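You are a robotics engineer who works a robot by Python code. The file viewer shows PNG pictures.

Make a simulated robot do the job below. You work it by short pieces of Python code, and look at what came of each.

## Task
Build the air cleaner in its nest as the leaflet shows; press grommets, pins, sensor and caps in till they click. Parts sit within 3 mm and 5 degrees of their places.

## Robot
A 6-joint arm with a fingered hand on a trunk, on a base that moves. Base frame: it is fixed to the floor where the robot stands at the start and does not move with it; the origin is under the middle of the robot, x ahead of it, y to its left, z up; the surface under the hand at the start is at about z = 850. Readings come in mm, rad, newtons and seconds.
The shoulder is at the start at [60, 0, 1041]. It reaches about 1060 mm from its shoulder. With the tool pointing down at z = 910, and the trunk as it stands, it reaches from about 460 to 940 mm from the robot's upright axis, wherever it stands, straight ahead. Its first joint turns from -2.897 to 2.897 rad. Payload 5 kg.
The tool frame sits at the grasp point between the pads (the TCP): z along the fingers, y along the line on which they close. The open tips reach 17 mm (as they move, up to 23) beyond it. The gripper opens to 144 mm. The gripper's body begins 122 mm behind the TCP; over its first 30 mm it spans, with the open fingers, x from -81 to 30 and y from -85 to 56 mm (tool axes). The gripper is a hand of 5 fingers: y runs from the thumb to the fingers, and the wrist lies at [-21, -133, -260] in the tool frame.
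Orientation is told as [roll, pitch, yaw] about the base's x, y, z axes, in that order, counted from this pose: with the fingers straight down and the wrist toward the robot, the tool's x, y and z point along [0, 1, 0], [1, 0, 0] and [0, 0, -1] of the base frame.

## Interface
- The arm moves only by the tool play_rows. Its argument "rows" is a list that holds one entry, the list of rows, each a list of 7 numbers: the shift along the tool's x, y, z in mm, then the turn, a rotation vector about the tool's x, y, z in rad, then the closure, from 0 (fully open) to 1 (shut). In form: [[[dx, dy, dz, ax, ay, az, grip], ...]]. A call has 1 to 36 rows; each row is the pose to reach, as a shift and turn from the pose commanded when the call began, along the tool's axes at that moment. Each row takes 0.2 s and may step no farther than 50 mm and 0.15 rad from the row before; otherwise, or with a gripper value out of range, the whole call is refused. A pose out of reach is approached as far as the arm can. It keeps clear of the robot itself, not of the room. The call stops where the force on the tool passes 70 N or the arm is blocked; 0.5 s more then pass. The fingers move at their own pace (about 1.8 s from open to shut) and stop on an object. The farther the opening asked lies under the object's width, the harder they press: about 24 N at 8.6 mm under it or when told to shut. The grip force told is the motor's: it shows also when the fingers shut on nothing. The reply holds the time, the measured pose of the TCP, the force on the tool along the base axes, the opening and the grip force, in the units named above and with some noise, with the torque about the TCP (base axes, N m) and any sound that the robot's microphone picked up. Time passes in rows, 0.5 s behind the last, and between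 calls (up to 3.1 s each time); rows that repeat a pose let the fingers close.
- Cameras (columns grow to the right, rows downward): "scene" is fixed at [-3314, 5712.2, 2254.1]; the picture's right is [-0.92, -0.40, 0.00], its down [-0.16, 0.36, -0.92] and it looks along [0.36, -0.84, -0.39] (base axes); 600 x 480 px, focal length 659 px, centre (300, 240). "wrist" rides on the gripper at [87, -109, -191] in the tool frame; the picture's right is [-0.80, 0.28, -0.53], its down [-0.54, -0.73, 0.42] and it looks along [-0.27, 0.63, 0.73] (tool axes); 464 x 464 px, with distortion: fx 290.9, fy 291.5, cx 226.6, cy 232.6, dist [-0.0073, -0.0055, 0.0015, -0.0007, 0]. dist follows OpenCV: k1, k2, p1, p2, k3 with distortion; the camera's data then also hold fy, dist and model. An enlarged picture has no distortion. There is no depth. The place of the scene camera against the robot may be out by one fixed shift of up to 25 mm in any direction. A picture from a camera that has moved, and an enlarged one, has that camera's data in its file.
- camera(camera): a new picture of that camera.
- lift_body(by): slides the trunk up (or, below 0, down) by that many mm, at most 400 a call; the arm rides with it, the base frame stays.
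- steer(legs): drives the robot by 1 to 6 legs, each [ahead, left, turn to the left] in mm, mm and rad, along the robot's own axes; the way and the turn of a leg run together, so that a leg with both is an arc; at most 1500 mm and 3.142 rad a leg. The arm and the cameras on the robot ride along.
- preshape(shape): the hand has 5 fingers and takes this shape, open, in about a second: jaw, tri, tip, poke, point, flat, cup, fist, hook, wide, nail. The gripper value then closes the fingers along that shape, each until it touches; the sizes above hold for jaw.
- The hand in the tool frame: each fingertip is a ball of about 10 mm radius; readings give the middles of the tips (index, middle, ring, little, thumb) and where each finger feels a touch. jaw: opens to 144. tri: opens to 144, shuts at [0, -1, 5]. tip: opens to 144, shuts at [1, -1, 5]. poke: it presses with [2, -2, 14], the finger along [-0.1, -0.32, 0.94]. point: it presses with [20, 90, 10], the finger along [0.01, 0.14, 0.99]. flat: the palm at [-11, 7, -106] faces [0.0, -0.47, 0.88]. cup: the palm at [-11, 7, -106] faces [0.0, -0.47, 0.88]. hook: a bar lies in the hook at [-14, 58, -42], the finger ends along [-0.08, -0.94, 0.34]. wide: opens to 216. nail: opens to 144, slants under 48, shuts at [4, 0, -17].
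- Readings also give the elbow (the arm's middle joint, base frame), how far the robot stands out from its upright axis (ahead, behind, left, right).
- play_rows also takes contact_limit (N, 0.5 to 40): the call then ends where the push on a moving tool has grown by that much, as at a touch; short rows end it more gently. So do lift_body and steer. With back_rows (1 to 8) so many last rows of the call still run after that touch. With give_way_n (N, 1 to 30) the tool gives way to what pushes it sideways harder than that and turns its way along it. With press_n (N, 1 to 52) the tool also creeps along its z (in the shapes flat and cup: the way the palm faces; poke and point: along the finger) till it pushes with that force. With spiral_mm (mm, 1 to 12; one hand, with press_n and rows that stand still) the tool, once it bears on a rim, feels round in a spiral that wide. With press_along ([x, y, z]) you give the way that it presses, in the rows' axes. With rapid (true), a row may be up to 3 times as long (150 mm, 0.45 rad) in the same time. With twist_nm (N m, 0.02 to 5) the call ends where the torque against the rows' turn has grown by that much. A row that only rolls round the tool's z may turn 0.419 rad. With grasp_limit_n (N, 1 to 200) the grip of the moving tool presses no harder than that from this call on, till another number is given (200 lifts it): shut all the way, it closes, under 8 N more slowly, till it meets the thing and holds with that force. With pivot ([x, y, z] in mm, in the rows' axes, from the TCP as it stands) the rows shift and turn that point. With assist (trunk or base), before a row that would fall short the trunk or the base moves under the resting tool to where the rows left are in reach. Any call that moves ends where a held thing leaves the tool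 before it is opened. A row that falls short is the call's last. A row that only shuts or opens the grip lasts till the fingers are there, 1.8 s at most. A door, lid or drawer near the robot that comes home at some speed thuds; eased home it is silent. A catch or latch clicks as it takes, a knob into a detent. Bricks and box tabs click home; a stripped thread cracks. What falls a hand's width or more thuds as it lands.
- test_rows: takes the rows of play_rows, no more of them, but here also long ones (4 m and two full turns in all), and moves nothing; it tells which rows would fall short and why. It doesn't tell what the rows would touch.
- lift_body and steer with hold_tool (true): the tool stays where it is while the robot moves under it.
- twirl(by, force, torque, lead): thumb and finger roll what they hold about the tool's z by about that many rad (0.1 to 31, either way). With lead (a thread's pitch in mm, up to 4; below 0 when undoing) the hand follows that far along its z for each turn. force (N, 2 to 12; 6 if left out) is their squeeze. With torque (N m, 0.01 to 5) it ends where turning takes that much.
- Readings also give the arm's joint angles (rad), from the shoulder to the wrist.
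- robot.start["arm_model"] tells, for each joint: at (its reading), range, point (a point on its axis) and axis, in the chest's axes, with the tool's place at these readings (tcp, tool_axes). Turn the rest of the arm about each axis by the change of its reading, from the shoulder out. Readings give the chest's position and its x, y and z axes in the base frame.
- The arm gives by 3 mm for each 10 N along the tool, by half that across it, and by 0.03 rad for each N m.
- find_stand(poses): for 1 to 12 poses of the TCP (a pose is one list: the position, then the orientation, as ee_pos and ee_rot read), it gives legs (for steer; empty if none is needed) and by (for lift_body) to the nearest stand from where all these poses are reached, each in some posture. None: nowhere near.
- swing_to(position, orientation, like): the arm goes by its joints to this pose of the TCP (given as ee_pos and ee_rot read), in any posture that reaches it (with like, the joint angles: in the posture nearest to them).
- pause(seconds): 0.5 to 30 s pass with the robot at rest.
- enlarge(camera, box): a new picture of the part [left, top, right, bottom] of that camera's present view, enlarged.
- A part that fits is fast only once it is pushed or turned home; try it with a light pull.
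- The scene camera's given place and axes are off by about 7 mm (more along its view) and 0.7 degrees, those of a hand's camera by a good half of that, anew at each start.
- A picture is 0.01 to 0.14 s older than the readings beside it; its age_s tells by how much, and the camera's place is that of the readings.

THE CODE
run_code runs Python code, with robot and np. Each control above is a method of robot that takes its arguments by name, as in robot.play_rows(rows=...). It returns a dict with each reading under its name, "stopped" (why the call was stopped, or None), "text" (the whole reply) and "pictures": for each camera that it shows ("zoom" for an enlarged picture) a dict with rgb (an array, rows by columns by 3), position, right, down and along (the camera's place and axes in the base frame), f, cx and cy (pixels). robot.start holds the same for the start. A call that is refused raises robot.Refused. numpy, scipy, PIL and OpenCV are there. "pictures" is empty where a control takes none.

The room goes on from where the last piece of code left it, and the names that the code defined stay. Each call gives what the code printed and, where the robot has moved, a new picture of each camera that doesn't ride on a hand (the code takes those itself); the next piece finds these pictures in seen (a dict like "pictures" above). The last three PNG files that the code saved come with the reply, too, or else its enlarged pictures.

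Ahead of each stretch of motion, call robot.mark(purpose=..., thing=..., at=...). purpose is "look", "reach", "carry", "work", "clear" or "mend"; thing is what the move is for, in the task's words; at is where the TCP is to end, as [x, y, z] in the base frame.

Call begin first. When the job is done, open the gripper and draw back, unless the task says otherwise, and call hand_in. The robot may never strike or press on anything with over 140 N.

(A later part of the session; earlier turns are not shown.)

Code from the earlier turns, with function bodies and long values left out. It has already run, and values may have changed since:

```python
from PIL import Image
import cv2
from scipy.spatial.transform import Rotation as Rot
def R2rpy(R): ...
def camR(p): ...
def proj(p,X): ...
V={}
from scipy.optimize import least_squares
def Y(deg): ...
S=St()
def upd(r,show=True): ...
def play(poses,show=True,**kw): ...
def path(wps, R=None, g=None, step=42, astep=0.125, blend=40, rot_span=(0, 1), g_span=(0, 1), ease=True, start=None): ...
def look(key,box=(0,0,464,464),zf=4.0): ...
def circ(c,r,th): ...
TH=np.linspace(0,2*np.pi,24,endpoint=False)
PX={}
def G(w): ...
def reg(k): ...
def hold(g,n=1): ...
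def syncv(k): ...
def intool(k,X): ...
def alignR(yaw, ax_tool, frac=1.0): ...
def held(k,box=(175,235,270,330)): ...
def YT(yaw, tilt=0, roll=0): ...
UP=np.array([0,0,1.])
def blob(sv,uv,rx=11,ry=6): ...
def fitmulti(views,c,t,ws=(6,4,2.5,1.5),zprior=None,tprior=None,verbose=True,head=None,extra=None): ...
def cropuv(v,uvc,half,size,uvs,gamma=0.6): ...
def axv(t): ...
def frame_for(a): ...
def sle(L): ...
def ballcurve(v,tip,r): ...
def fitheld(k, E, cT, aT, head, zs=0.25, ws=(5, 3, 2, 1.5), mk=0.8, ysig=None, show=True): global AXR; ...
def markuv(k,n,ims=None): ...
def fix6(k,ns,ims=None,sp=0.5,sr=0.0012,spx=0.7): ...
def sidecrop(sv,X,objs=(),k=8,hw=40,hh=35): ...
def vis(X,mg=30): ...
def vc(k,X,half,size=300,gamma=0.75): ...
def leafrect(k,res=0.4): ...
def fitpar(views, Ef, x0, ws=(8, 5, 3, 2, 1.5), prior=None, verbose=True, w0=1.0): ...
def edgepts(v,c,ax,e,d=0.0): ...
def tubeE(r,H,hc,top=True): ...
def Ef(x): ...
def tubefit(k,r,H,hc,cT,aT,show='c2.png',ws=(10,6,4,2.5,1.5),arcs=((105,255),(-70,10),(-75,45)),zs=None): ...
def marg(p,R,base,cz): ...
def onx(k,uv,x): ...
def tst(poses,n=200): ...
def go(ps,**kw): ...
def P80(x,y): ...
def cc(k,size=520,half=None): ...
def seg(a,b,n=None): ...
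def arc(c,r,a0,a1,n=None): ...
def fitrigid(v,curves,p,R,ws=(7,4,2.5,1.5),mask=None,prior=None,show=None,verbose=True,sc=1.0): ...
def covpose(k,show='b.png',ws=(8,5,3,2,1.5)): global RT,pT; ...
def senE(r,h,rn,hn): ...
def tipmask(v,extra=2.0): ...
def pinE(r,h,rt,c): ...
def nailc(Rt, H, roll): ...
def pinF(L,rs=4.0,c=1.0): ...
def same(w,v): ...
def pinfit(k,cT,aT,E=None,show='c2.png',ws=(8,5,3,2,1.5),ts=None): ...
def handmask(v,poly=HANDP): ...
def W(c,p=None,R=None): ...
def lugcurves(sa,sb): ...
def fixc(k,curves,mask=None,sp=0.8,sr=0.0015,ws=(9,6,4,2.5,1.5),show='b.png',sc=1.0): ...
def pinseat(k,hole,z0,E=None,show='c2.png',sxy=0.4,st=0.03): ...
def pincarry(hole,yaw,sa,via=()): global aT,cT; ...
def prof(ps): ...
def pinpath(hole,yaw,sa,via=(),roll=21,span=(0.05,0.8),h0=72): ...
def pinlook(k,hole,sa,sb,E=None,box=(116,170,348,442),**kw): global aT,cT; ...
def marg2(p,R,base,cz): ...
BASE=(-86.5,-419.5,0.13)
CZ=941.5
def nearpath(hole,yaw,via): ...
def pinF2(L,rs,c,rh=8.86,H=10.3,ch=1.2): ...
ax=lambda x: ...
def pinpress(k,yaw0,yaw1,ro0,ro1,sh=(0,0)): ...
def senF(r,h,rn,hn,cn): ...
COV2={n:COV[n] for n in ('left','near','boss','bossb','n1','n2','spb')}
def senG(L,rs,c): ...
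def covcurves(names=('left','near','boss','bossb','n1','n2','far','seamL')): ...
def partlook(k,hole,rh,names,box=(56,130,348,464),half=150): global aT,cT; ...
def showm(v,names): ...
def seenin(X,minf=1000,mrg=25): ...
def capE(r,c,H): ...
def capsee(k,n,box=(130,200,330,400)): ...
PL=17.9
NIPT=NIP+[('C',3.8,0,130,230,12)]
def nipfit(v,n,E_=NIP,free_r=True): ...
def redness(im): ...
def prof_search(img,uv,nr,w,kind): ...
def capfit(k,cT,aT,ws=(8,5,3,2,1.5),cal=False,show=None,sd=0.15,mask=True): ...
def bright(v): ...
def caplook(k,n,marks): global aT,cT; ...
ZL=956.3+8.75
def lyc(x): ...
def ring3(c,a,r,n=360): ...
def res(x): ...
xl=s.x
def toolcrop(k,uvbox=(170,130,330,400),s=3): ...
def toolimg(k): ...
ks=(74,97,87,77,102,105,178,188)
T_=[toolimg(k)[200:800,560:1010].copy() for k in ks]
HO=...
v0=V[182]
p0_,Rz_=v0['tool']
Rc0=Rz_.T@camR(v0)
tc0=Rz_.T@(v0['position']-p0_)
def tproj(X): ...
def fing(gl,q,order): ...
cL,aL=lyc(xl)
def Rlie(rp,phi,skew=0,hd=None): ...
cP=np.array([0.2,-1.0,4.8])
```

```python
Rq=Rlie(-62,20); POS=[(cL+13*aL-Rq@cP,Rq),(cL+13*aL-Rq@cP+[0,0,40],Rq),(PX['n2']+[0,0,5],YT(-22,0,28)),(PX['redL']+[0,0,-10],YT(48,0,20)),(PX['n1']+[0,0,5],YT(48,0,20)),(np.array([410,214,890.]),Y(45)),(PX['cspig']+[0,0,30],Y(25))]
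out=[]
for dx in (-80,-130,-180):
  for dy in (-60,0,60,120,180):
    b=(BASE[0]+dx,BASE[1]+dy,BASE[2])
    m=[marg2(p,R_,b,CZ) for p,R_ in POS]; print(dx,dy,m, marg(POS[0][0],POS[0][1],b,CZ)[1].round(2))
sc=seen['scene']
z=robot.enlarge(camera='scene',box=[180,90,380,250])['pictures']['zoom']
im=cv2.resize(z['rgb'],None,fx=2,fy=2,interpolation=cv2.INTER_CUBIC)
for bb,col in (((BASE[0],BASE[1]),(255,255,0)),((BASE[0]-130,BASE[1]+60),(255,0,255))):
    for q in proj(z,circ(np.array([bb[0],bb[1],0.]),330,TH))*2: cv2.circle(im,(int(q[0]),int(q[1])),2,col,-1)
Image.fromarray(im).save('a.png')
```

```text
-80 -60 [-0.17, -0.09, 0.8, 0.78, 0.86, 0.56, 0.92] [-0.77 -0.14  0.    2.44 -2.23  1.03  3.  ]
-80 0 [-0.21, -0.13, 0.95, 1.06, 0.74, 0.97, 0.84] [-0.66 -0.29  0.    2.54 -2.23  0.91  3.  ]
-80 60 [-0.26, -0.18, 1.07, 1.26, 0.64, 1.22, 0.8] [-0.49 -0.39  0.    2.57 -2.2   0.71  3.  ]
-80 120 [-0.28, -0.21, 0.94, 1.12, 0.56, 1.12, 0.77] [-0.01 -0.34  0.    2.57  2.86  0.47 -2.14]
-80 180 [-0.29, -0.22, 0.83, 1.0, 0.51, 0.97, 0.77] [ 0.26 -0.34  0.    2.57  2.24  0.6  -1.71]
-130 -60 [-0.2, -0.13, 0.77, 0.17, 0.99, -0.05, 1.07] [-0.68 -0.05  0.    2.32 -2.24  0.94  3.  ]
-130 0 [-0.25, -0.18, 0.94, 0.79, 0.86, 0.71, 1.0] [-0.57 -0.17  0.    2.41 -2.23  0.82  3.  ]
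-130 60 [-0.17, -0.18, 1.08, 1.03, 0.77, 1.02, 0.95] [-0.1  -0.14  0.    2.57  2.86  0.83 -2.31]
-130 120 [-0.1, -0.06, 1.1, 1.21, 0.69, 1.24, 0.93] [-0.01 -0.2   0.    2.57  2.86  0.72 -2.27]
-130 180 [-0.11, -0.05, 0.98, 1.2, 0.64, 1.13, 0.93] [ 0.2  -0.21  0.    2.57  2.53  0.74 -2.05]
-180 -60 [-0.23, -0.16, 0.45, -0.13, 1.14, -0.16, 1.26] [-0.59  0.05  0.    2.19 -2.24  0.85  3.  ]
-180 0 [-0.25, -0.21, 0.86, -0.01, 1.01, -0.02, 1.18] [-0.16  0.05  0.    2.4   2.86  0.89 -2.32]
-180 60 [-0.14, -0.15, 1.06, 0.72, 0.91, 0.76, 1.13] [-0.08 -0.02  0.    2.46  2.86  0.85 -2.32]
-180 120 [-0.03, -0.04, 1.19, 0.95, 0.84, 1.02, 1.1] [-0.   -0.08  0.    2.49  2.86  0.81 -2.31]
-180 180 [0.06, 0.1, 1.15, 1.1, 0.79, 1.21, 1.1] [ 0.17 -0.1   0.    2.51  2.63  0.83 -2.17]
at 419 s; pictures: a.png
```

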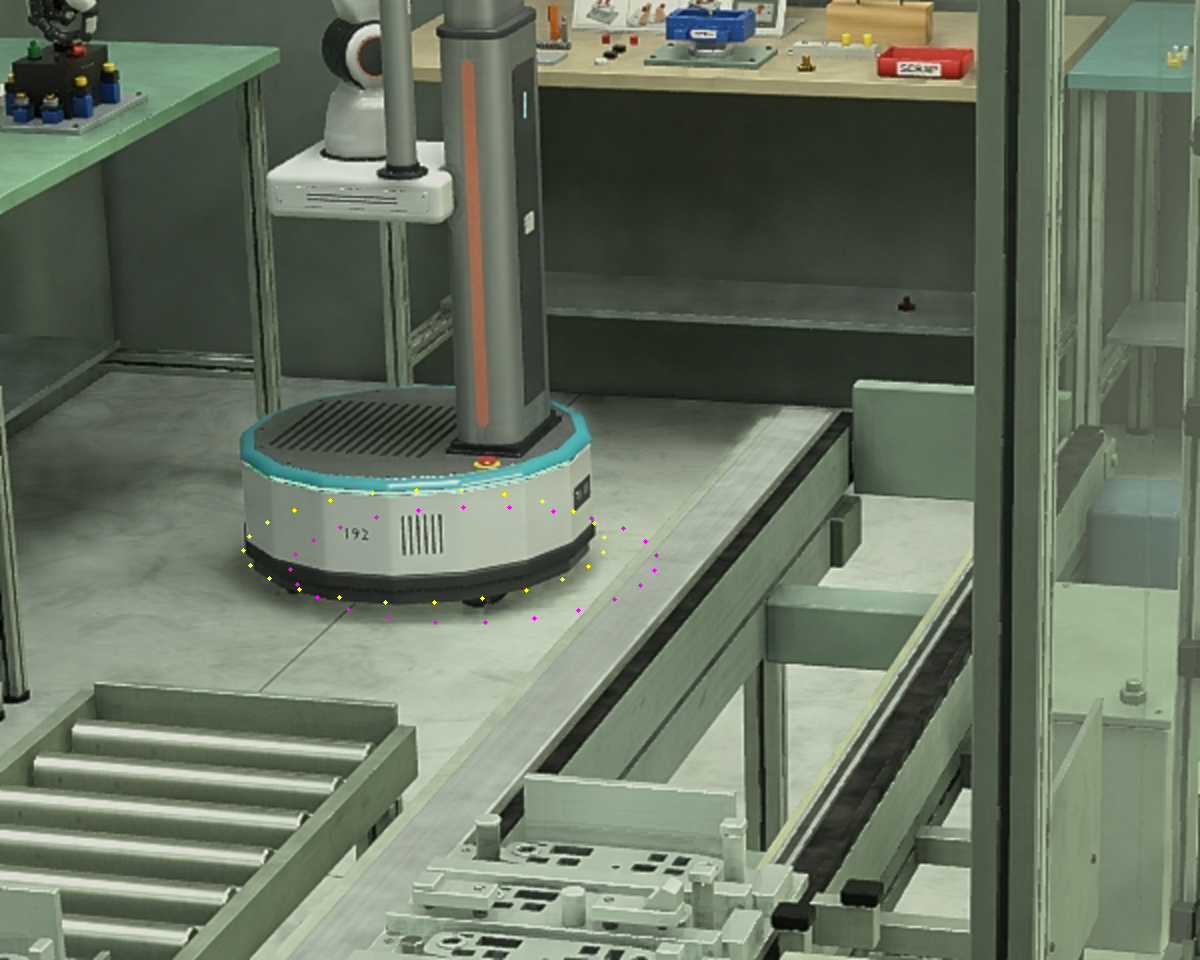

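```python
for rp,ph in ((-34,20),(-37,20),(-40,20),(-40,15),(-37,15)):
    Rq=Rlie(rp,ph); pq=cL+13*aL-Rq@cP; print(rp,ph,[marg2(pq+[0,0,h],Rq,BASE,CZ) for h in (0,20,45)],marg(pq,Rq,BASE,CZ)[1].round(2))
for n in ('n1','n2'):
  for yaw in (-35,-25,0,25,45):
    Rq=YT(yaw,0,53); print(n,yaw,marg2(PX[n]+[0,0,5],Rq,BASE,CZ),marg(PX[n]+[0,0,5],Rq,BASE,CZ)[1].round(2))
RL=Rlie(-37,20); gL=cL+13*aL-RL@cP
syncv(188); q0=S.cp.copy()
a=[(q0+[0,0,5],S.cR,1.0),(q0+[0,0,18],S.cR,1.0)]
b=path([q0+[0,0,42],gL+[0,0,52]],RL,1.0,start=a[-1],rot_span=(0.1,1),blend=15)
ps=a+b; print(len(ps),np.array([p for p,_,_ in ps]).round(0)); print(prof(ps)); print(tst(ps,400))
print(tst(ps+[(gL,RL,1.0)],400))
```

```text
-34 20 [0.12, 0.15, 0.2] [-0.91 -0.34  0.    2.44 -1.69  1.21  2.24]
-37 20 [0.08, 0.11, 0.15] [-0.91 -0.37  0.    2.48 -1.73  1.17  2.32]
-40 20 [0.04, 0.07, 0.1] [-0.9  -0.39  0.    2.52 -1.78  1.14  2.41]
-40 15 [0.07, 0.1, 0.06] [-0.85 -0.41  0.    2.5  -1.66  1.04  2.37]
-37 15 [0.11, 0.14, 0.11] [-0.86 -0.39  0.    2.46 -1.61  1.08  2.28]
n1 -35 -0.12 [-0.8   0.73  0.    1.02 -2.12  2.86 -0.26]
n1 -25 0.11 [-0.85  0.72  0.    1.02 -2.08  2.75 -0.25]
n1 0 0.8 [-0.95  0.46  0.    1.44 -1.69  2.07  0.17]
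n1 25 0.75 [-1.    0.19  0.    1.81 -1.59  1.57  0.32]
n1 45 0.5 [-0.98 -0.03  0.    2.07 -1.57  1.17  0.37]
n2 -35 -0.03 [-0.76  0.68  0.    1.09 -2.12  2.86 -0.27]
n2 -25 0.3 [-0.81  0.61  0.    1.2  -1.91  2.56 -0.06]
n2 0 0.88 [-0.91  0.36  0.    1.58 -1.66  1.99  0.23]
n2 25 0.64 [-0.96  0.1   0.    1.92 -1.59  1.51  0.34]
n2 45 0.4 [-0.93 -0.13  0.    2.17 -1.57  1.11  0.37]
13 [[ 390. -135.  980.]
 [ 390. -135.  993.]
 [ 390. -135.  999.]
 [ 390. -135. 1003.]
 [ 390. -135. 1007.]
 [ 390. -135. 1011.]
 [ 389. -136. 1015.]
 [ 386. -138. 1017.]
 [ 383. -139. 1019.]
 [ 380. -141. 1020.]
 [ 376. -143. 1020.]
 [ 374. -144. 1021.]
 [ 374. -145. 1021.]]
[[-0.75 -0.03  1.85 -1.16  1.4   0.67  0.  ]
 [-0.75 -0.03  1.83 -1.17  1.43  0.64  0.  ]
 [-0.75 -0.06  1.84 -1.17  1.41  0.68  0.  ]
 [-0.76 -0.11  1.9  -1.18  1.35  0.82  0.  ]
 [-0.76 -0.17  1.97 -1.2   1.29  0.97  0.  ]
 [-0.77 -0.22  2.03 -1.23  1.24  1.12  0.  ]
 [-0.78 -0.27  2.09 -1.28  1.2   1.29  0.  ]
 [-0.8  -0.31  2.16 -1.34  1.17  1.46  0.  ]
 [-0.82 -0.36  2.23 -1.41  1.16  1.63  0.  ]
 [-0.85 -0.39  2.29 -1.49  1.16  1.82  0.  ]
 [-0.88 -0.42  2.35 -1.58  1.18  2.    0.  ]
 [-0.9  -0.43  2.39 -1.63  1.2   2.1   0.  ]
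 [-0.91 -0.43  2.4  -1.65  1.21  2.13  0.  ]]
every row is in reach
every row is in reach
at 419 s; pictures: scene
```

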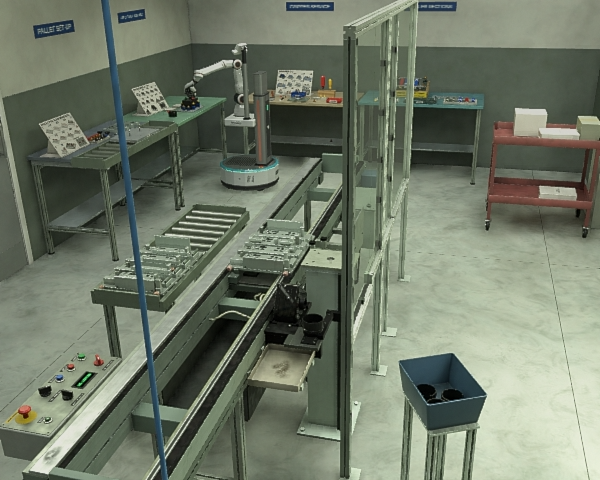

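```python
robot.mark(purpose='mend',thing='red cap',at=gL.round(1).tolist())
r=go(ps,contact_limit=None) if False else go(ps)
r=upd(robot.preshape(shape='tip')); S.g=0.0; SHAPE='tip'
v=look(191,box=(20,110,348,464)); reg(191)
Image.fromarray((255*(v['rgb']/255.)**0.7).astype(np.uint8)).resize((984,1062)).save('a.png')
w=same(held(192,box=(130,260,230,360)),v); print(proj(v,cL+9*aL)/4+[20,110])
```

```text
ee_pos: [373.1, -146.5, 1021.4] | ee_rot: [0.643, -0.352, -0.633] | wrist_force: [-0.1, 0.3, -0.1] | width: 0.0 | gripper_force: 13.8 | fingertips: [[6.1, 6.4, -15.8], [-12.3, -5.2, -82.6], [-36.3, -6.7, -92.3], [-51.9, -8.5, -100.2], [3.3, -10.2, -18.2]] | joint angles: [-0.901, -0.442, 0.0, 2.398, -1.648, 1.199, 2.121] | joints allow a turn about the tool's z of: [2.618, -0.349]
13 rows; off [-0.5 -1.6  0.5]
ee_pos: [373.1, -146.5, 1021.3] | ee_rot: [0.641, -0.352, -0.633] | wrist_force: [0.7, 0.5, -0.5] | width: 133.4 | gripper_force: 0.1 | fingertips: [[-0.4, 77.2, 5.2], [-13.0, -5.0, -68.7], [-35.1, -10.3, -84.1], [-52.3, -10.9, -92.2], [-0.5, -78.1, 4.4]] | joint angles: [-0.901, -0.442, 0.0, 2.398, -1.646, 1.199, 2.119]
[[210.61168849 337.66576136]]
at 429 s; pictures: scene, a.png
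```

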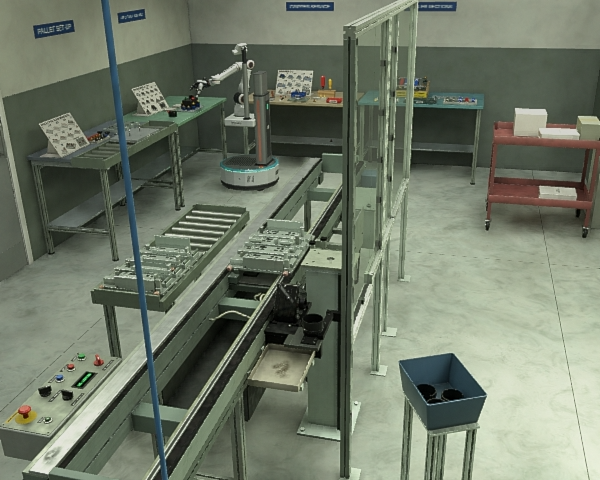

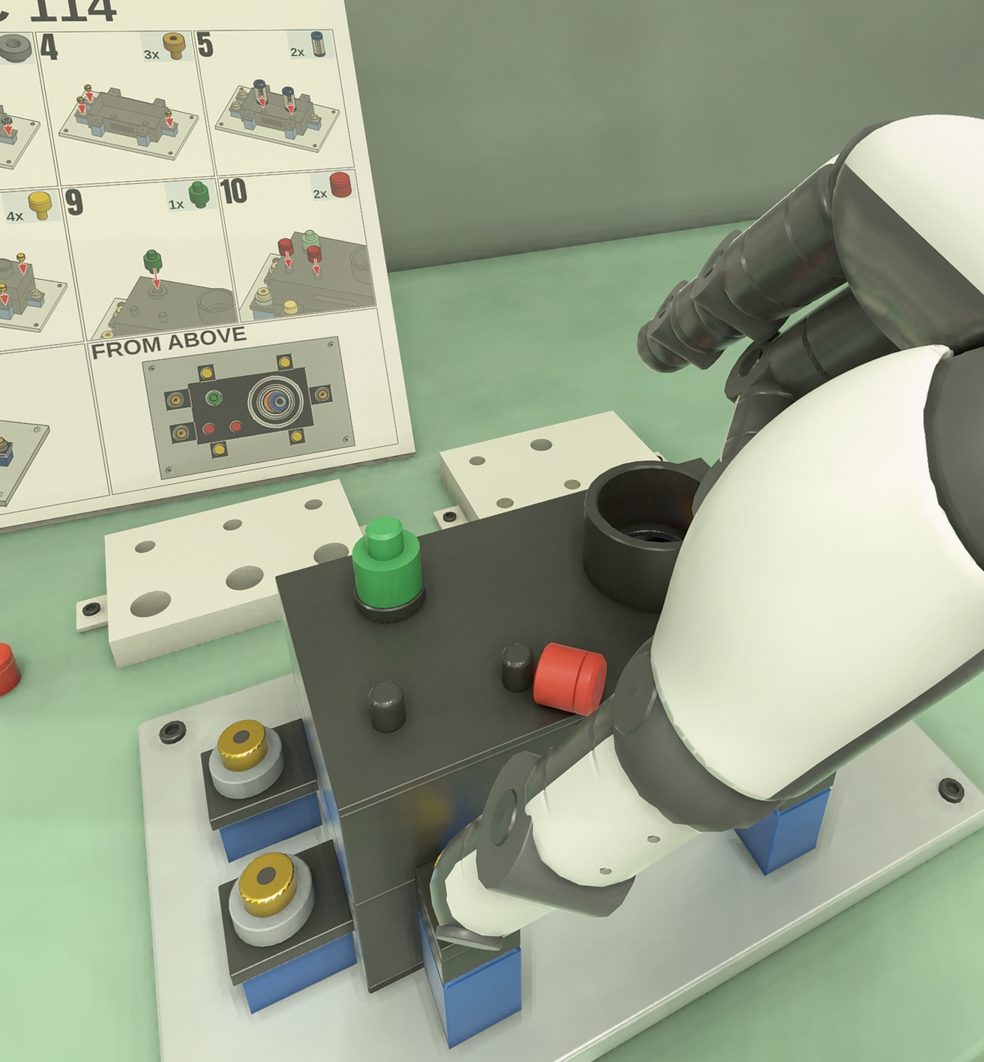

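```python
ims=[]; fix6(191,['t1','t2','u1','SF','SN','bFL','bNR'],ims,sp=1.0); v=V[191]; print(v['tool'][0],S.p,S.cp)
w=same(held(193,box=(165,300,245,380)),v)
CAPL=[('C',8.75,0,0,360,60),('L',8.75,-0.5,0,1)]
def capE2(): return [('L',8.74,-6.5,-16.5,-1),('L',8.74,-6.5,-16.5,1),('C',8.74,-17.9,-80,80,30),('C',7.4,0,-70,70,20)]
def Ef(x):
    a=np.array([np.cos(x[3]),np.sin(x[3]),0]); return [(x[:3]+17.9*a,a,capE2())]
x=fitpar([(w,None)],Ef,np.r_[cL,xl[2]],ws=(10,6,4,2,1.5),prior=lambda y:[(y[2]-ZL)/0.1]); print(np.degrees(x[3])); xl2=x; u=fitpar.used[0]
pts_=np.vstack([edgepts(w,PX[n],UP*1.0,e) for e in NIPT for n in ('n2',)]+[W(COV2['near'])[0]])
Image.fromarray(cropuv(w,np.array([232,232.]),232,928,np.vstack([u,proj(w,pts_)]),0.6)).save('a.png')
Image.fromarray(np.hstack(ims)).save('b.png')
```

```text
fix [-0.52  0.55 -0.1 ] [-0.0015  0.0006  0.0009] px [[0.3, 0.1], [0.5, 0.4], [-0.3, -0.1], [-0.1, 0.3], [-0.5, 0.2], [0.2, -0.1], [0.2, -1.2]]
[ 372.6801832  -145.5082942  1021.23332488] [ 373.1 -146.5 1021.3] [ 373.57286295 -144.88521624 1020.88118101]
par [ 383.83 -131.53  965.09    4.11] med 0.39
235.20729778878086
at 431 s; pictures: a.png, b.png
```

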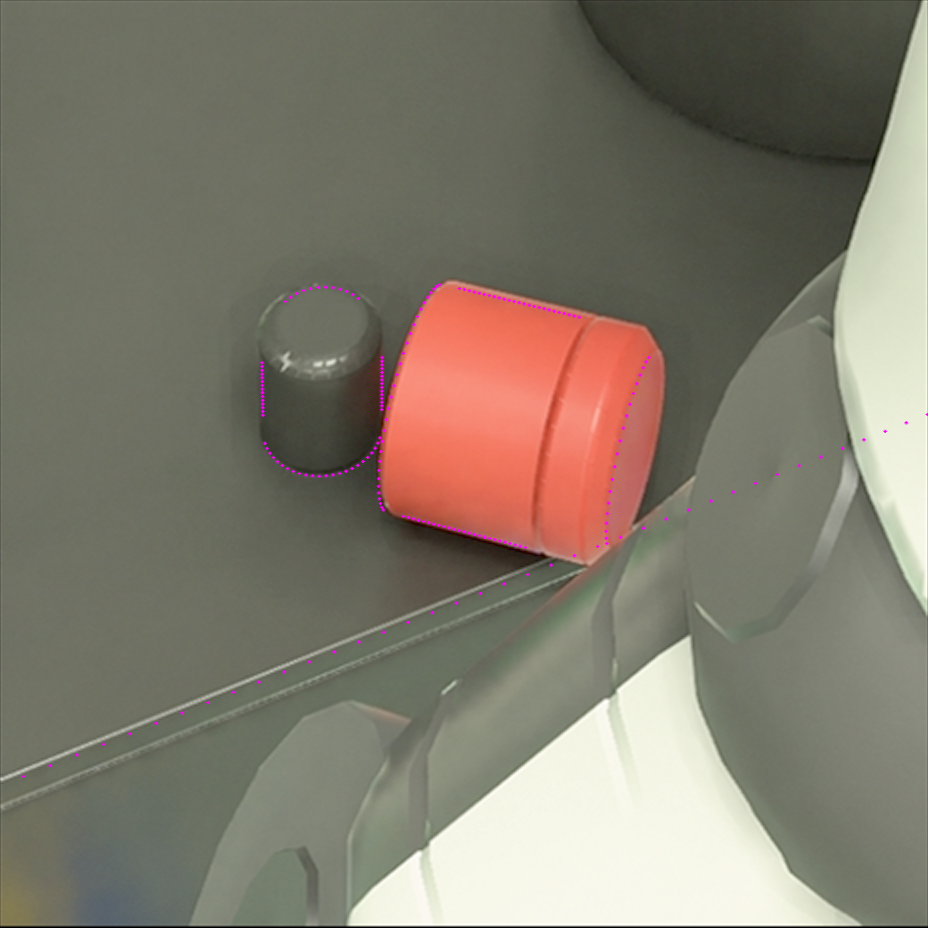

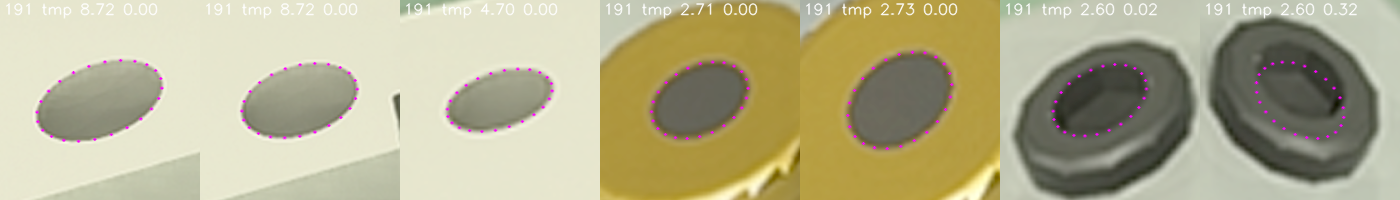

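```python
fix6(191,['t1','t2','u1','SF','SN','bFL'],None,sp=1.0); v=V[191]; w=same(V[193],v)
x=fitpar([(w,None)],Ef,xl2,ws=(6,4,2,1.5),prior=lambda y:[(y[2]-ZL)/0.1]); print(np.degrees(x[3]))
xl=np.array([(x[0]+383.41)/2,(x[1]-132.2)/2,np.radians(234.7)]); cL,aL=lyc(xl)
RL=Rlie(-37,20); uL=np.cross(aL,RL[:,1]); uL*=np.sign(uL[2]); print(uL)
BL=cL+12.8*aL+0.8*uL; cP=np.array([0.0,-0.8,4.8]); gL=BL-RL@cP
syncv(191); q0=S.cp.copy(); q1=gL+18*uL; ps=[]
for i,f_ in enumerate((0.03,0.1,0.2,0.33,0.48,0.64,0.8,0.93,1.0)):
    ps.append((q0+(q1-q0)*f_,RL,G(max(23,144-16*(i+1)))))
r=go(ps,contact_limit=4); print((S.p-q1).round(2))
v=look(194,box=(20,110,348,464)); reg(194); ims=[]
Image.fromarray((255*(v['rgb']/255.)**0.7).astype(np.uint8)).resize((984,1062)).save('a.png')
```

```text
fix [-0.42  0.51 -0.6 ] [-0.0001  0.0003  0.    ] px [[0.1, 0.2], [0.4, 0.2], [-0.5, -0.0], [-0.0, 0.0], [-0.2, -0.0], [0.2, -0.1]]
par [ 383.81 -131.59  965.08    4.09] med 0.45
234.42920952512975
[-0.2791355   0.19763895  0.93969262]
ee_pos: [369.5, -140.2, 986.1] | ee_rot: [0.646, -0.351, -0.625] | wrist_force: [-0.1, -0.1, 0.2] | width: 25.1 | gripper_force: 0.1 | fingertips: [[0.9, 19.5, 4.6], [-11.8, -5.8, -66.8], [-35.3, -11.1, -79.2], [-51.3, -13.1, -88.0], [0.7, -23.3, 3.9]] | joint angles: [-0.913, -0.401, 0.0, 2.461, -1.705, 1.169, 2.253] | joints allow a turn about the tool's z of: [2.618, -0.175]
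9 rows; off [ 0.7  0.5 -0.5]
[ 0.66  0.46 -0.49]
at 436 s; pictures: scene, a.png
```

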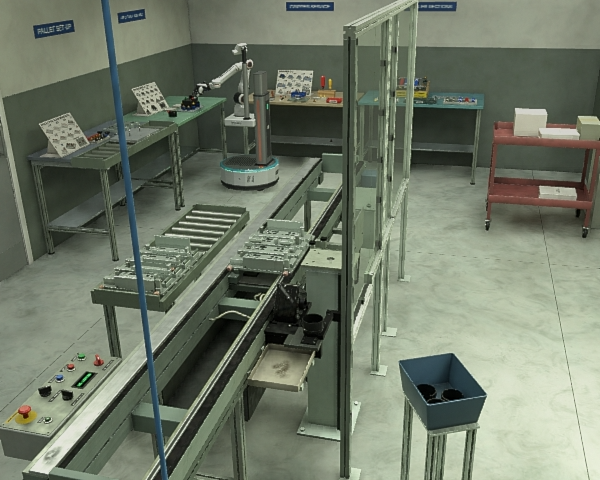

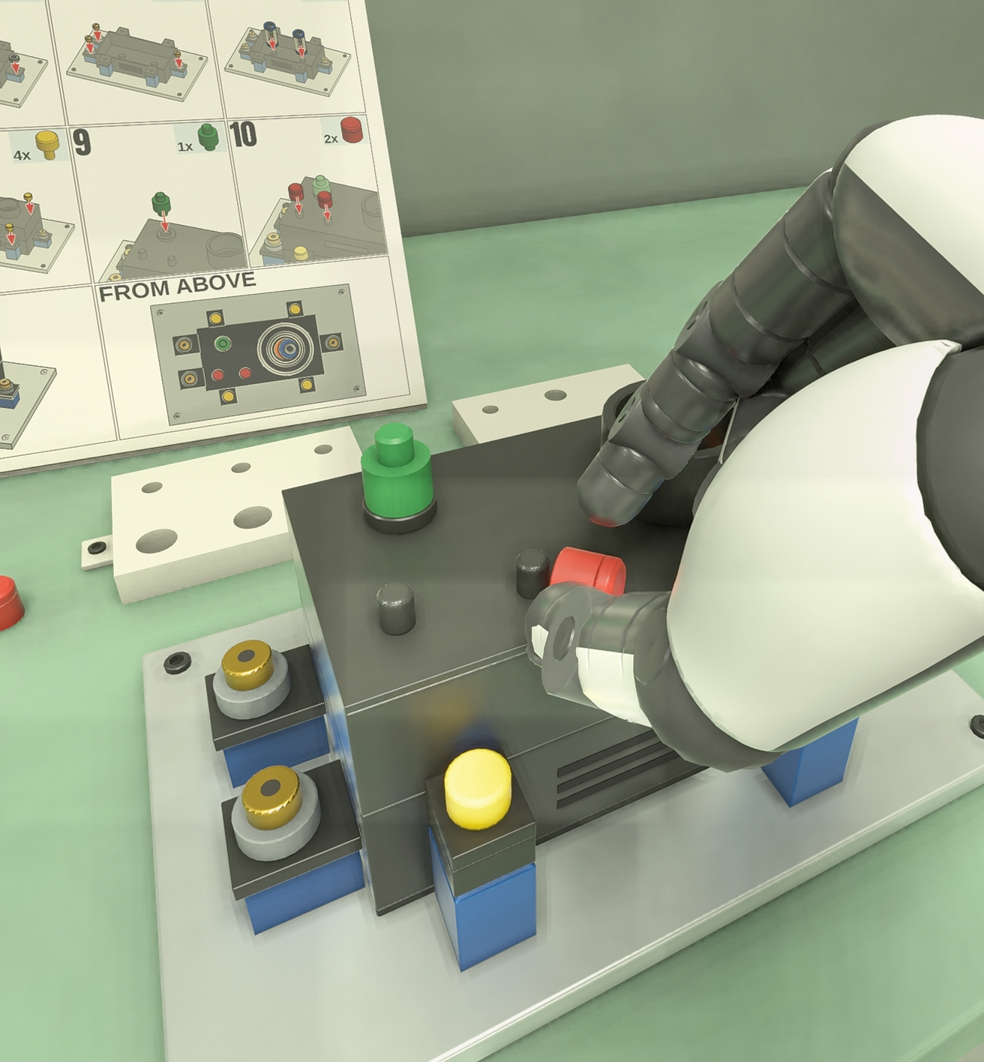

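```python
fix6(194,['t1','t2','u1','SF','SN','bFL'],None,sp=1.0); v=V[194]; print(v['tool'][0]-q1)
cP=np.array([0.5,-1.0,4.4]); gL=BL-RL@cP; syncv(194)
ps=[(gL+h*uL,RL,G(23)) for h in (15,11,7,4,2,0.7,0)]
r=play(ps,contact_limit=2.5); print((S.p-gL).round(2))
v=look(195,box=(20,110,348,464)); reg(195); fix6(195,['t1','t2','u1','SF','SN','bFL'],None,sp=1.0); print(v['tool'][0]-gL)
w=same(held(196,box=(160,235,260,335)),v)
print('cap grip point in tool',intool(196,cL+12.8*aL))
pts_=np.vstack([ring3(cL+h*aL,aL,r_,40) for h,r_ in ((0,8.75),(12.5,8.75),(17.9,7.5))])
Image.fromarray(cropuv(w,np.array([232,232.]),232,928,proj(w,pts_),0.7)).save('a.png')
```

```text
fix [-0.52  0.09 -0.06] [ 0.0002 -0.0001  0.0008] px [[-0.1, 0.1], [0.3, 0.2], [-0.9, -0.2], [0.1, 0.0], [0.1, -0.0], [0.2, -0.0]]
[ 1.02867062  0.39273875 -0.39818461]
ee_pos: [373.4, -145.0, 969.5] | ee_rot: [0.647, -0.35, -0.614] | wrist_force: [0.1, 0.0, 0.6] | width: 20.9 | gripper_force: 0.0 | fingertips: [[0.6, 20.6, 6.0], [-11.8, -5.2, -67.6], [-35.4, -9.5, -78.8], [-51.7, -10.8, -88.5], [0.7, -21.6, 3.5]] | joint angles: [-0.887, -0.387, 0.0, 2.498, -1.737, 1.124, 2.321] | joints allow a turn about the tool's z of: [2.793, -0.175]
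[-0.7  -0.42  0.34]
fix [-0.06 -0.08 -0.68] [-0.0001  0.0005  0.0003] px [[0.1, 0.2], [0.3, 0.4], [-0.7, -0.2], [0.1, 0.1], [-0.1, -0.2], [0.2, -0.0]]
[-0.69884242 -0.43150559 -0.15800722]
cap grip point in tool [ 0.64 -0.64  5.46]
at 438 s; pictures: scene, a.png
```

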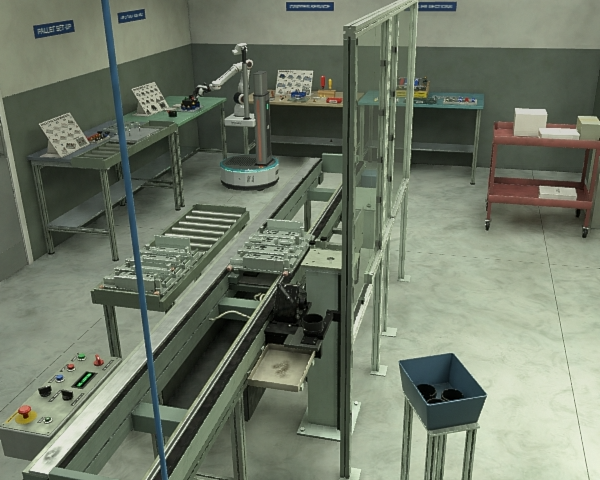

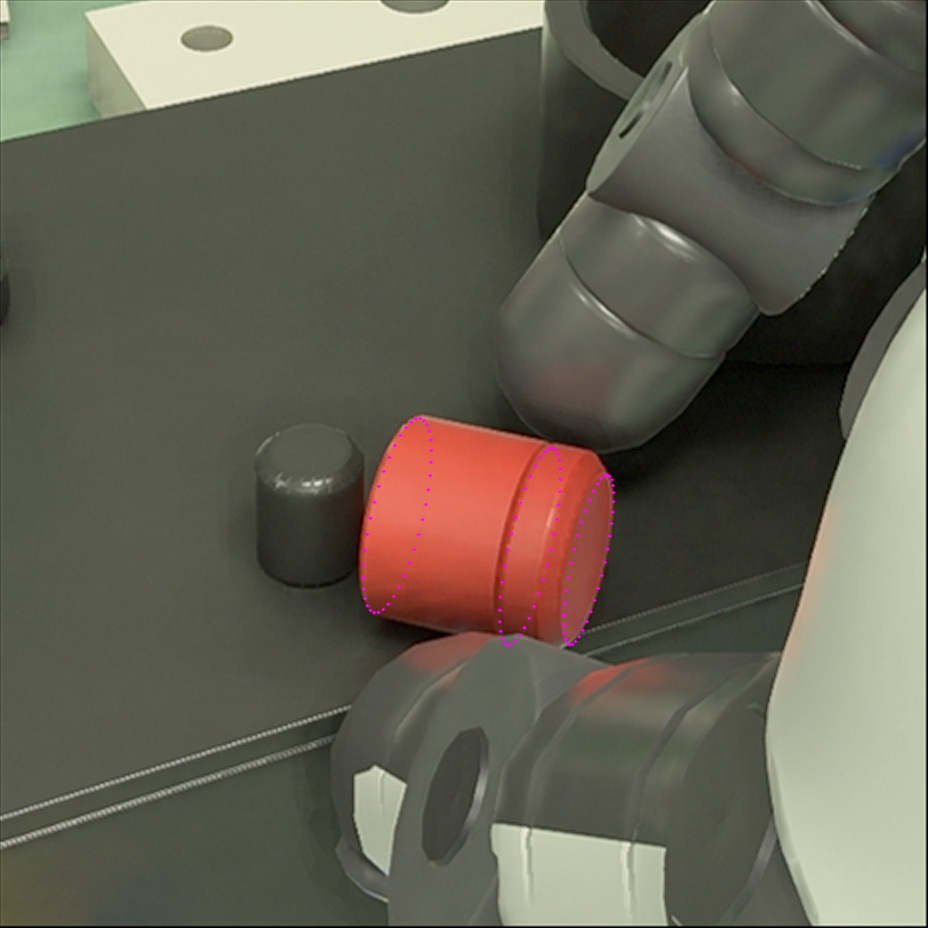

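```python
r=play(hold(1.0,2),grasp_limit_n=6)
w=same(held(197,box=(160,235,260,335)),V[195])
p,Rt_=w['tool']; cT=Rt_.T@(cL+17.9*aL-p); aT=Rt_.T@aL; print(cT,aT)
Image.fromarray(cropuv(w,np.array([232,232.]),232,928,proj(w,pts_),0.7)).save('a.png')
```

```text
ee_pos: [373.4, -144.9, 969.7] | ee_rot: [0.647, -0.35, -0.614] | wrist_force: [-0.6, 0.2, -0.1] | mean force: [-0.33, 0.12, 0.15] | width: 14.2 | gripper_force: 6.4 | fingertips: [[0.8, 15.0, 5.5], [-12.1, -5.0, -76.8], [-35.0, -9.9, -87.5], [-51.1, -9.6, -96.3], [0.1, -19.2, 3.9]] | touch: [[0.4, 8.5, 4.4], -, -, -, [0.2, -10.8, 4.3]] | joint angles: [-0.887, -0.387, 0.0, 2.496, -1.737, 1.126, 2.321] | joints allow a turn about the tool's z of: [2.793, -0.175]
[-3.42824879 -0.65329321  2.39013318] [-0.7979609  -0.00249691 -0.60270404]
at 439 s; pictures: scene, a.png
```

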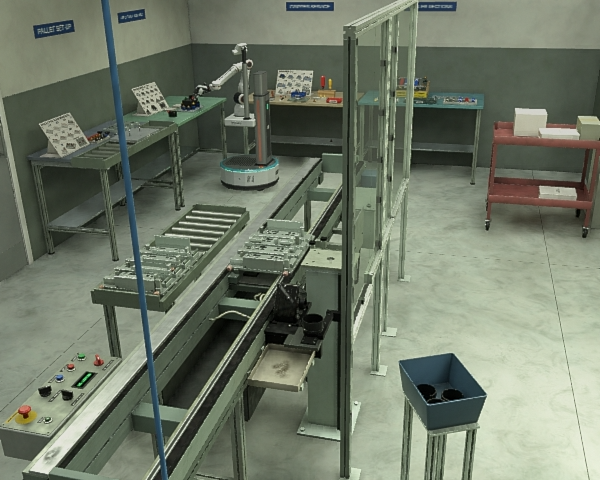

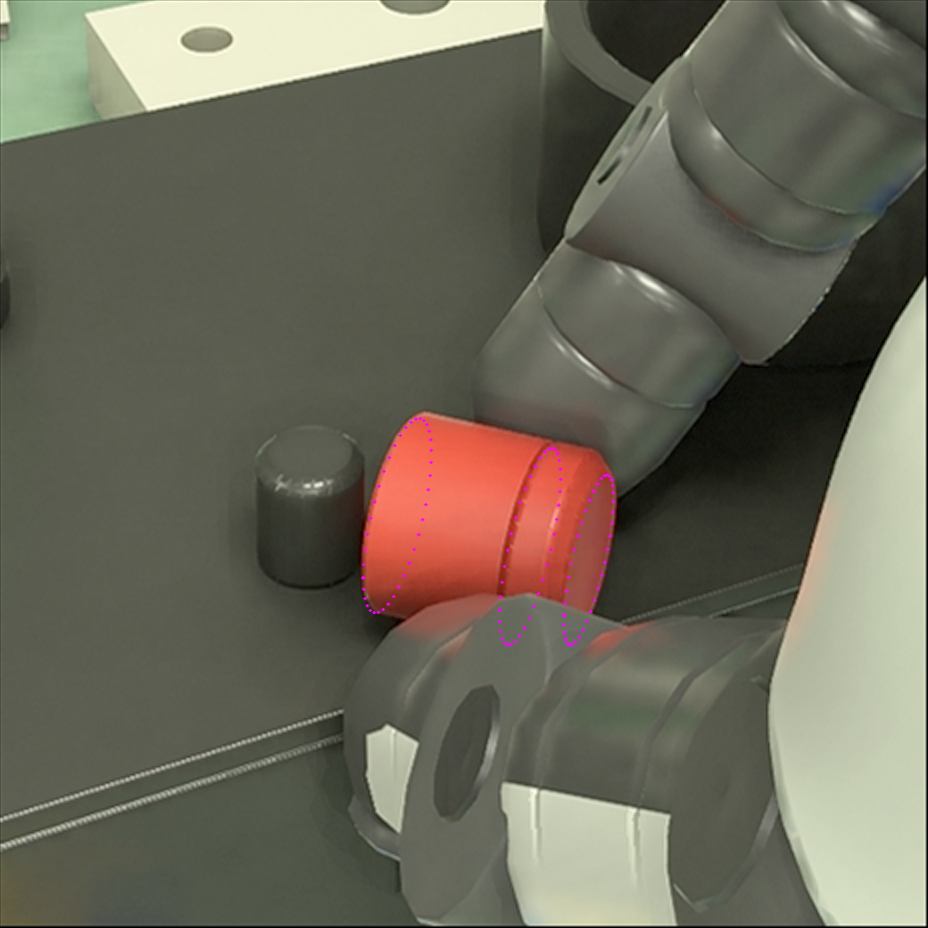

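```python
aT=np.array([-0.798,-0.02,-0.603]); aT/=np.linalg.norm(aT); bT=cT-PL*aT
Rp_=alignR(25,aT); print(np.degrees(R2rpy(Rp_)))
tN=PX['n1']+[0,0,5.5]-Rp_@bT; syncv(195); q0=S.cp.copy()
a=[(q0+h*uL,S.cR,1.0) for h in (2,7,15,26)]
b=path([q0+26*uL+[0,3,22],tN+[0,0,26]],Rp_,1.0,start=a[-1],blend=20,rot_span=(0.08,0.97),ease=False,astep=0.12)
c_=[(tN+[0,0,h],Rp_,1.0) for h in (16,7,2,0)]
ps=a+b+c_; print(len(ps)); print(np.array([p for p,_,_ in ps]).round(0)[::2]); print(prof(ps)[::2]); print(tst(ps,400))
HP=np.array([[0,35,-6],[3,50,-40],[0,-35,-22],[-15,30,-30],[-38,25,-38],[-60,20,-55],[87,-113,-194],[0,-60,-60]])
print(np.array([[ (p+R_@h)[2] for h in HP] for p,R_,_ in ps]).round(0)[::2])
```

```text
[-52.92387968   1.14552637  24.42979712]
23
[[ 373. -145.  971.]
 [ 369. -142.  983.]
 [ 366. -139. 1004.]
 [ 367. -135. 1012.]
 [ 370. -127. 1016.]
 [ 373. -119. 1016.]
 [ 376. -110. 1016.]
 [ 380. -101. 1016.]
 [ 383.  -92. 1016.]
 [ 387.  -82. 1016.]
 [ 387.  -82.  997.]
 [ 387.  -82.  990.]]
[[-0.9  -0.39  2.49 -1.73  1.14  2.31  0.  ]
 [-0.91 -0.4   2.47 -1.71  1.16  2.27  0.  ]
 [-0.92 -0.42  2.41 -1.64  1.19  2.06  0.  ]
 [-0.92 -0.38  2.31 -1.57  1.23  1.73  0.  ]
 [-0.92 -0.3   2.2  -1.52  1.28  1.43  0.  ]
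 [-0.93 -0.21  2.09 -1.5   1.34  1.16  0.  ]
 [-0.95 -0.11  1.99 -1.5   1.42  0.9   0.  ]
 [-0.96 -0.02  1.89 -1.52  1.49  0.65  0.  ]
 [-0.98  0.08  1.8  -1.54  1.57  0.4   0.  ]
 [-1.    0.17  1.71 -1.58  1.65  0.17  0.  ]
 [-1.    0.19  1.74 -1.58  1.62  0.22  0.  ]
 [-1.    0.19  1.75 -1.58  1.61  0.24  0.  ]]
every row is in reach
[[ 987. 1020.  975.  995.  986.  985. 1127.  995.]
 [1000. 1032.  988. 1007.  999.  997. 1139. 1007.]
 [1021. 1055. 1008. 1031. 1024. 1025. 1158. 1029.]
 [1031. 1068. 1017. 1046. 1044. 1051. 1159. 1040.]
 [1035. 1073. 1021. 1054. 1057. 1069. 1152. 1045.]
 [1035. 1071. 1023. 1057. 1065. 1082. 1138. 1048.]
 [1032. 1066. 1024. 1057. 1070. 1091. 1122. 1050.]
 [1029. 1058. 1026. 1055. 1073. 1097. 1103. 1052.]
 [1024. 1048. 1028. 1051. 1072. 1099. 1084. 1053.]
 [1019. 1037. 1030. 1046. 1069. 1097. 1066. 1054.]
 [1000. 1018. 1011. 1027. 1050. 1078. 1047. 1035.]
 [ 993. 1011. 1004. 1020. 1043. 1071. 1040. 1028.]]
at 439 s; pictures: scene
```

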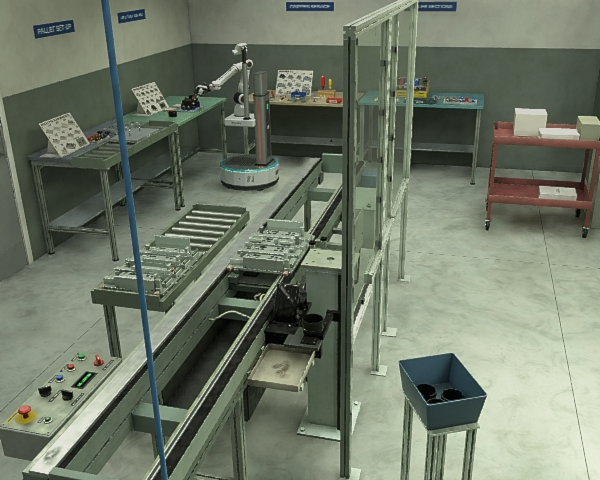

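```python
robot.mark(purpose='mend',thing='red cap',at=(tN-[0,0,17.5]).round(1).tolist())
r=go(ps)
v=look(198,box=(0,60,348,464)); reg(198)
Image.fromarray((255*(v['rgb']/255.)**0.7).astype(np.uint8)).resize((870,1010)).save('a.png')
w=held(199,box=(160,250,250,340)); Image.fromarray((255*(w['rgb']/255.)**0.6).astype(np.uint8)).resize((800,800),Image.BICUBIC).save('b.png')
```

```text
ee_pos: [387.9, -82.0, 990.2] | ee_rot: [-0.923, 0.021, 0.427] | wrist_force: [-1.0, -0.3, -0.1] | width: 13.7 | gripper_force: 5.7 | fingertips: [[0.8, 15.0, 5.5], [-12.3, -3.0, -83.0], [-35.5, -7.4, -92.7], [-52.0, -7.7, -100.0], [0.1, -19.2, 3.9]] | touch: [[0.7, 8.4, 4.9], -, -, -, [0.3, -10.0, 4.3]] | joint angles: [-0.993, 0.188, 0.0, 1.754, -1.574, 1.607, 0.236] | joints allow a turn about the tool's z of: [1.222, -2.094]
23 rows; off [ 0.9 -0.3 -0.1]
at 444 s; pictures: scene, a.png, b.png
```

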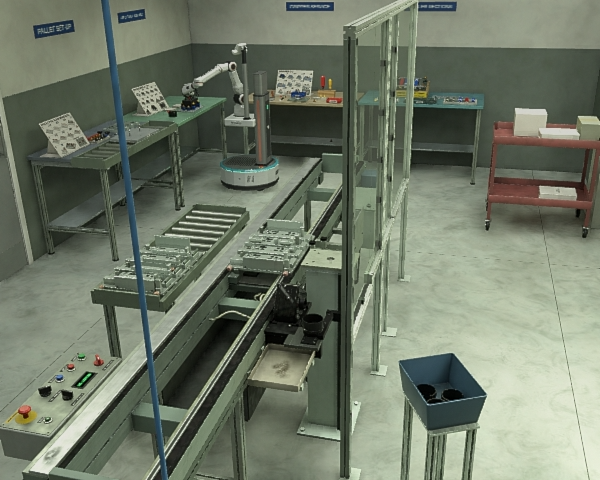

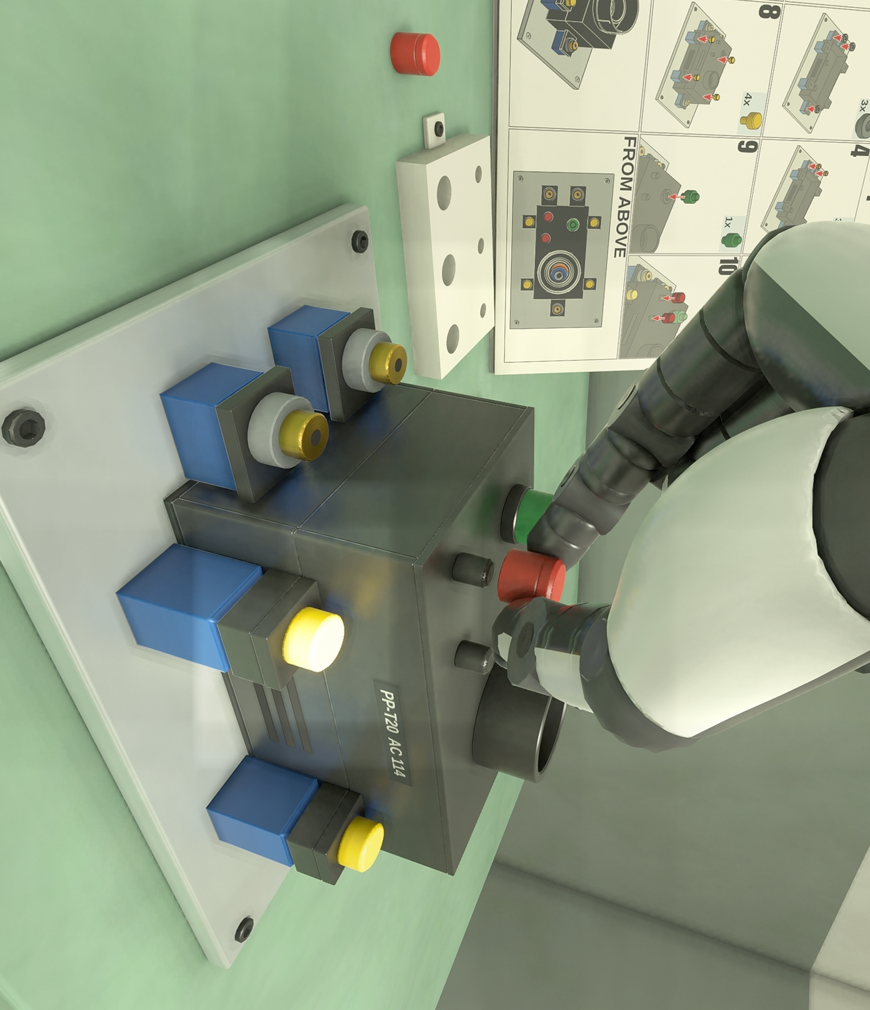

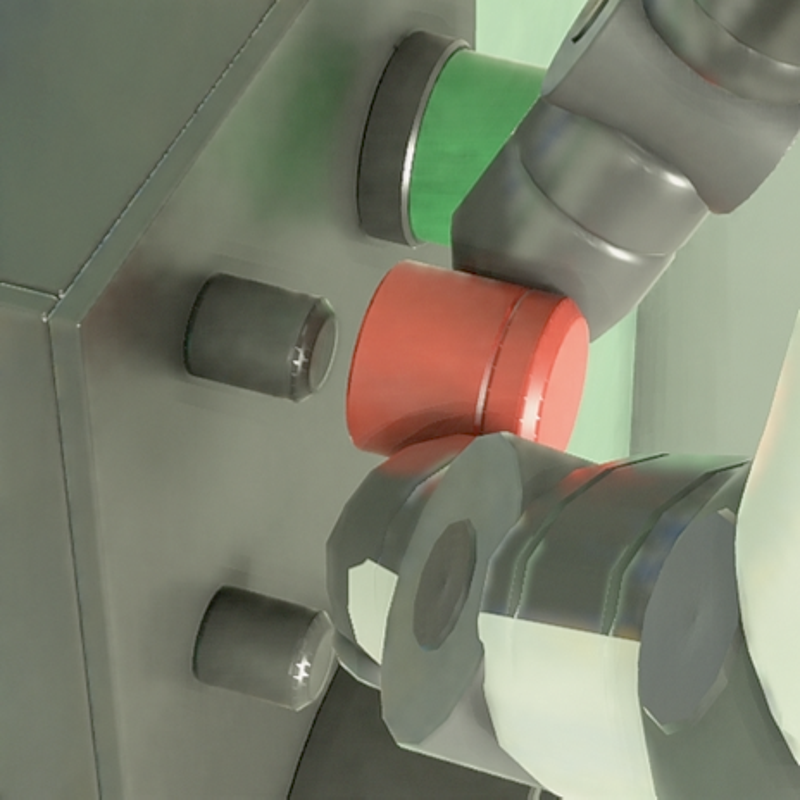

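```python
ims=[]; fix6(198,['t1','t2','t3','SF','SN','bNL','bFL'],ims,sp=1.0); v=V[198]; w=same(V[199],v); print(v['tool'][0],S.p)
Image.fromarray(np.hstack(ims)).save('b.png')
def nipE(r,c): return [('L',r,-3,-10,-1),('L',r,-3,-10,1),('C',r-c,0,135,225,12)]
NV={'n1':(176,182,188,191,195,199),'n2':(188,191,196,199)}; ims=[]
for n in ('n1','n2'):
    vs=[(bright(V[k]) if k<190 else V[k],None) for k in NV[n]]
    x=fitpar(vs,lambda x:[(x[:3],UP,nipE(x[3],x[4]))],np.r_[PX[n],4.9,1.2],ws=(4,3,2,1.5),prior=lambda y:[(y[4]-1.2)/0.3,(y[2]-968.3)/0.5]); print(n,(x[:3]-PX[n]).round(2))
    for k,u in zip(NV[n],fitpar.used):
        s=V[k]['f']/np.linalg.norm(PX[n]-V[k]['position']); ims.append(cropuv(V[k],proj(V[k],PX[n]-[0,0,6])[0],11*s,220,u,0.5))
    globals()['x'+n]=x
Image.fromarray(np.vstack([np.hstack(ims[:5]),np.hstack(ims[5:])])).save('a.png')
cT1,aT1=capfit(199,cT,aT,show='c2.png',ws=(10,6,4,2,1.5))
p,Rt_=w['tool']; print('bottom from n1',(p+Rt_@(cT1-PL*aT1)-xn1[:3]).round(2))
```

```text
fix [0.12 1.16 0.47] [-0.0002  0.0016  0.0006] px [[-0.0, -0.1], [-0.4, -0.1], [-0.2, 0.1], [0.6, -0.2], [1.3, -0.2], [-0.2, 0.2], [-1.9, 0.1]]
[387.70205834 -81.00095595 990.54848198] [387.9 -82.  990.2]
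par [387.9  -85.45 967.82   4.96   0.45] med 0.26
n1 [-0.18  0.15 -0.41]
par [ 390.17 -125.41  968.75    4.93    1.25] med 0.28
n2 [-0.38  0.25  0.51]
199 top [388.95 -84.53 991.72] tilt [-1.1  0.8] in tool [-3.18 -0.35  2.27] [-0.783 -0.035 -0.62 ] bottom in tool [10.84  0.28 13.37] med 0.4
bottom from n1 [1.41 0.68 6.  ]
at 444 s; pictures: b.png, a.png, c2.png
```

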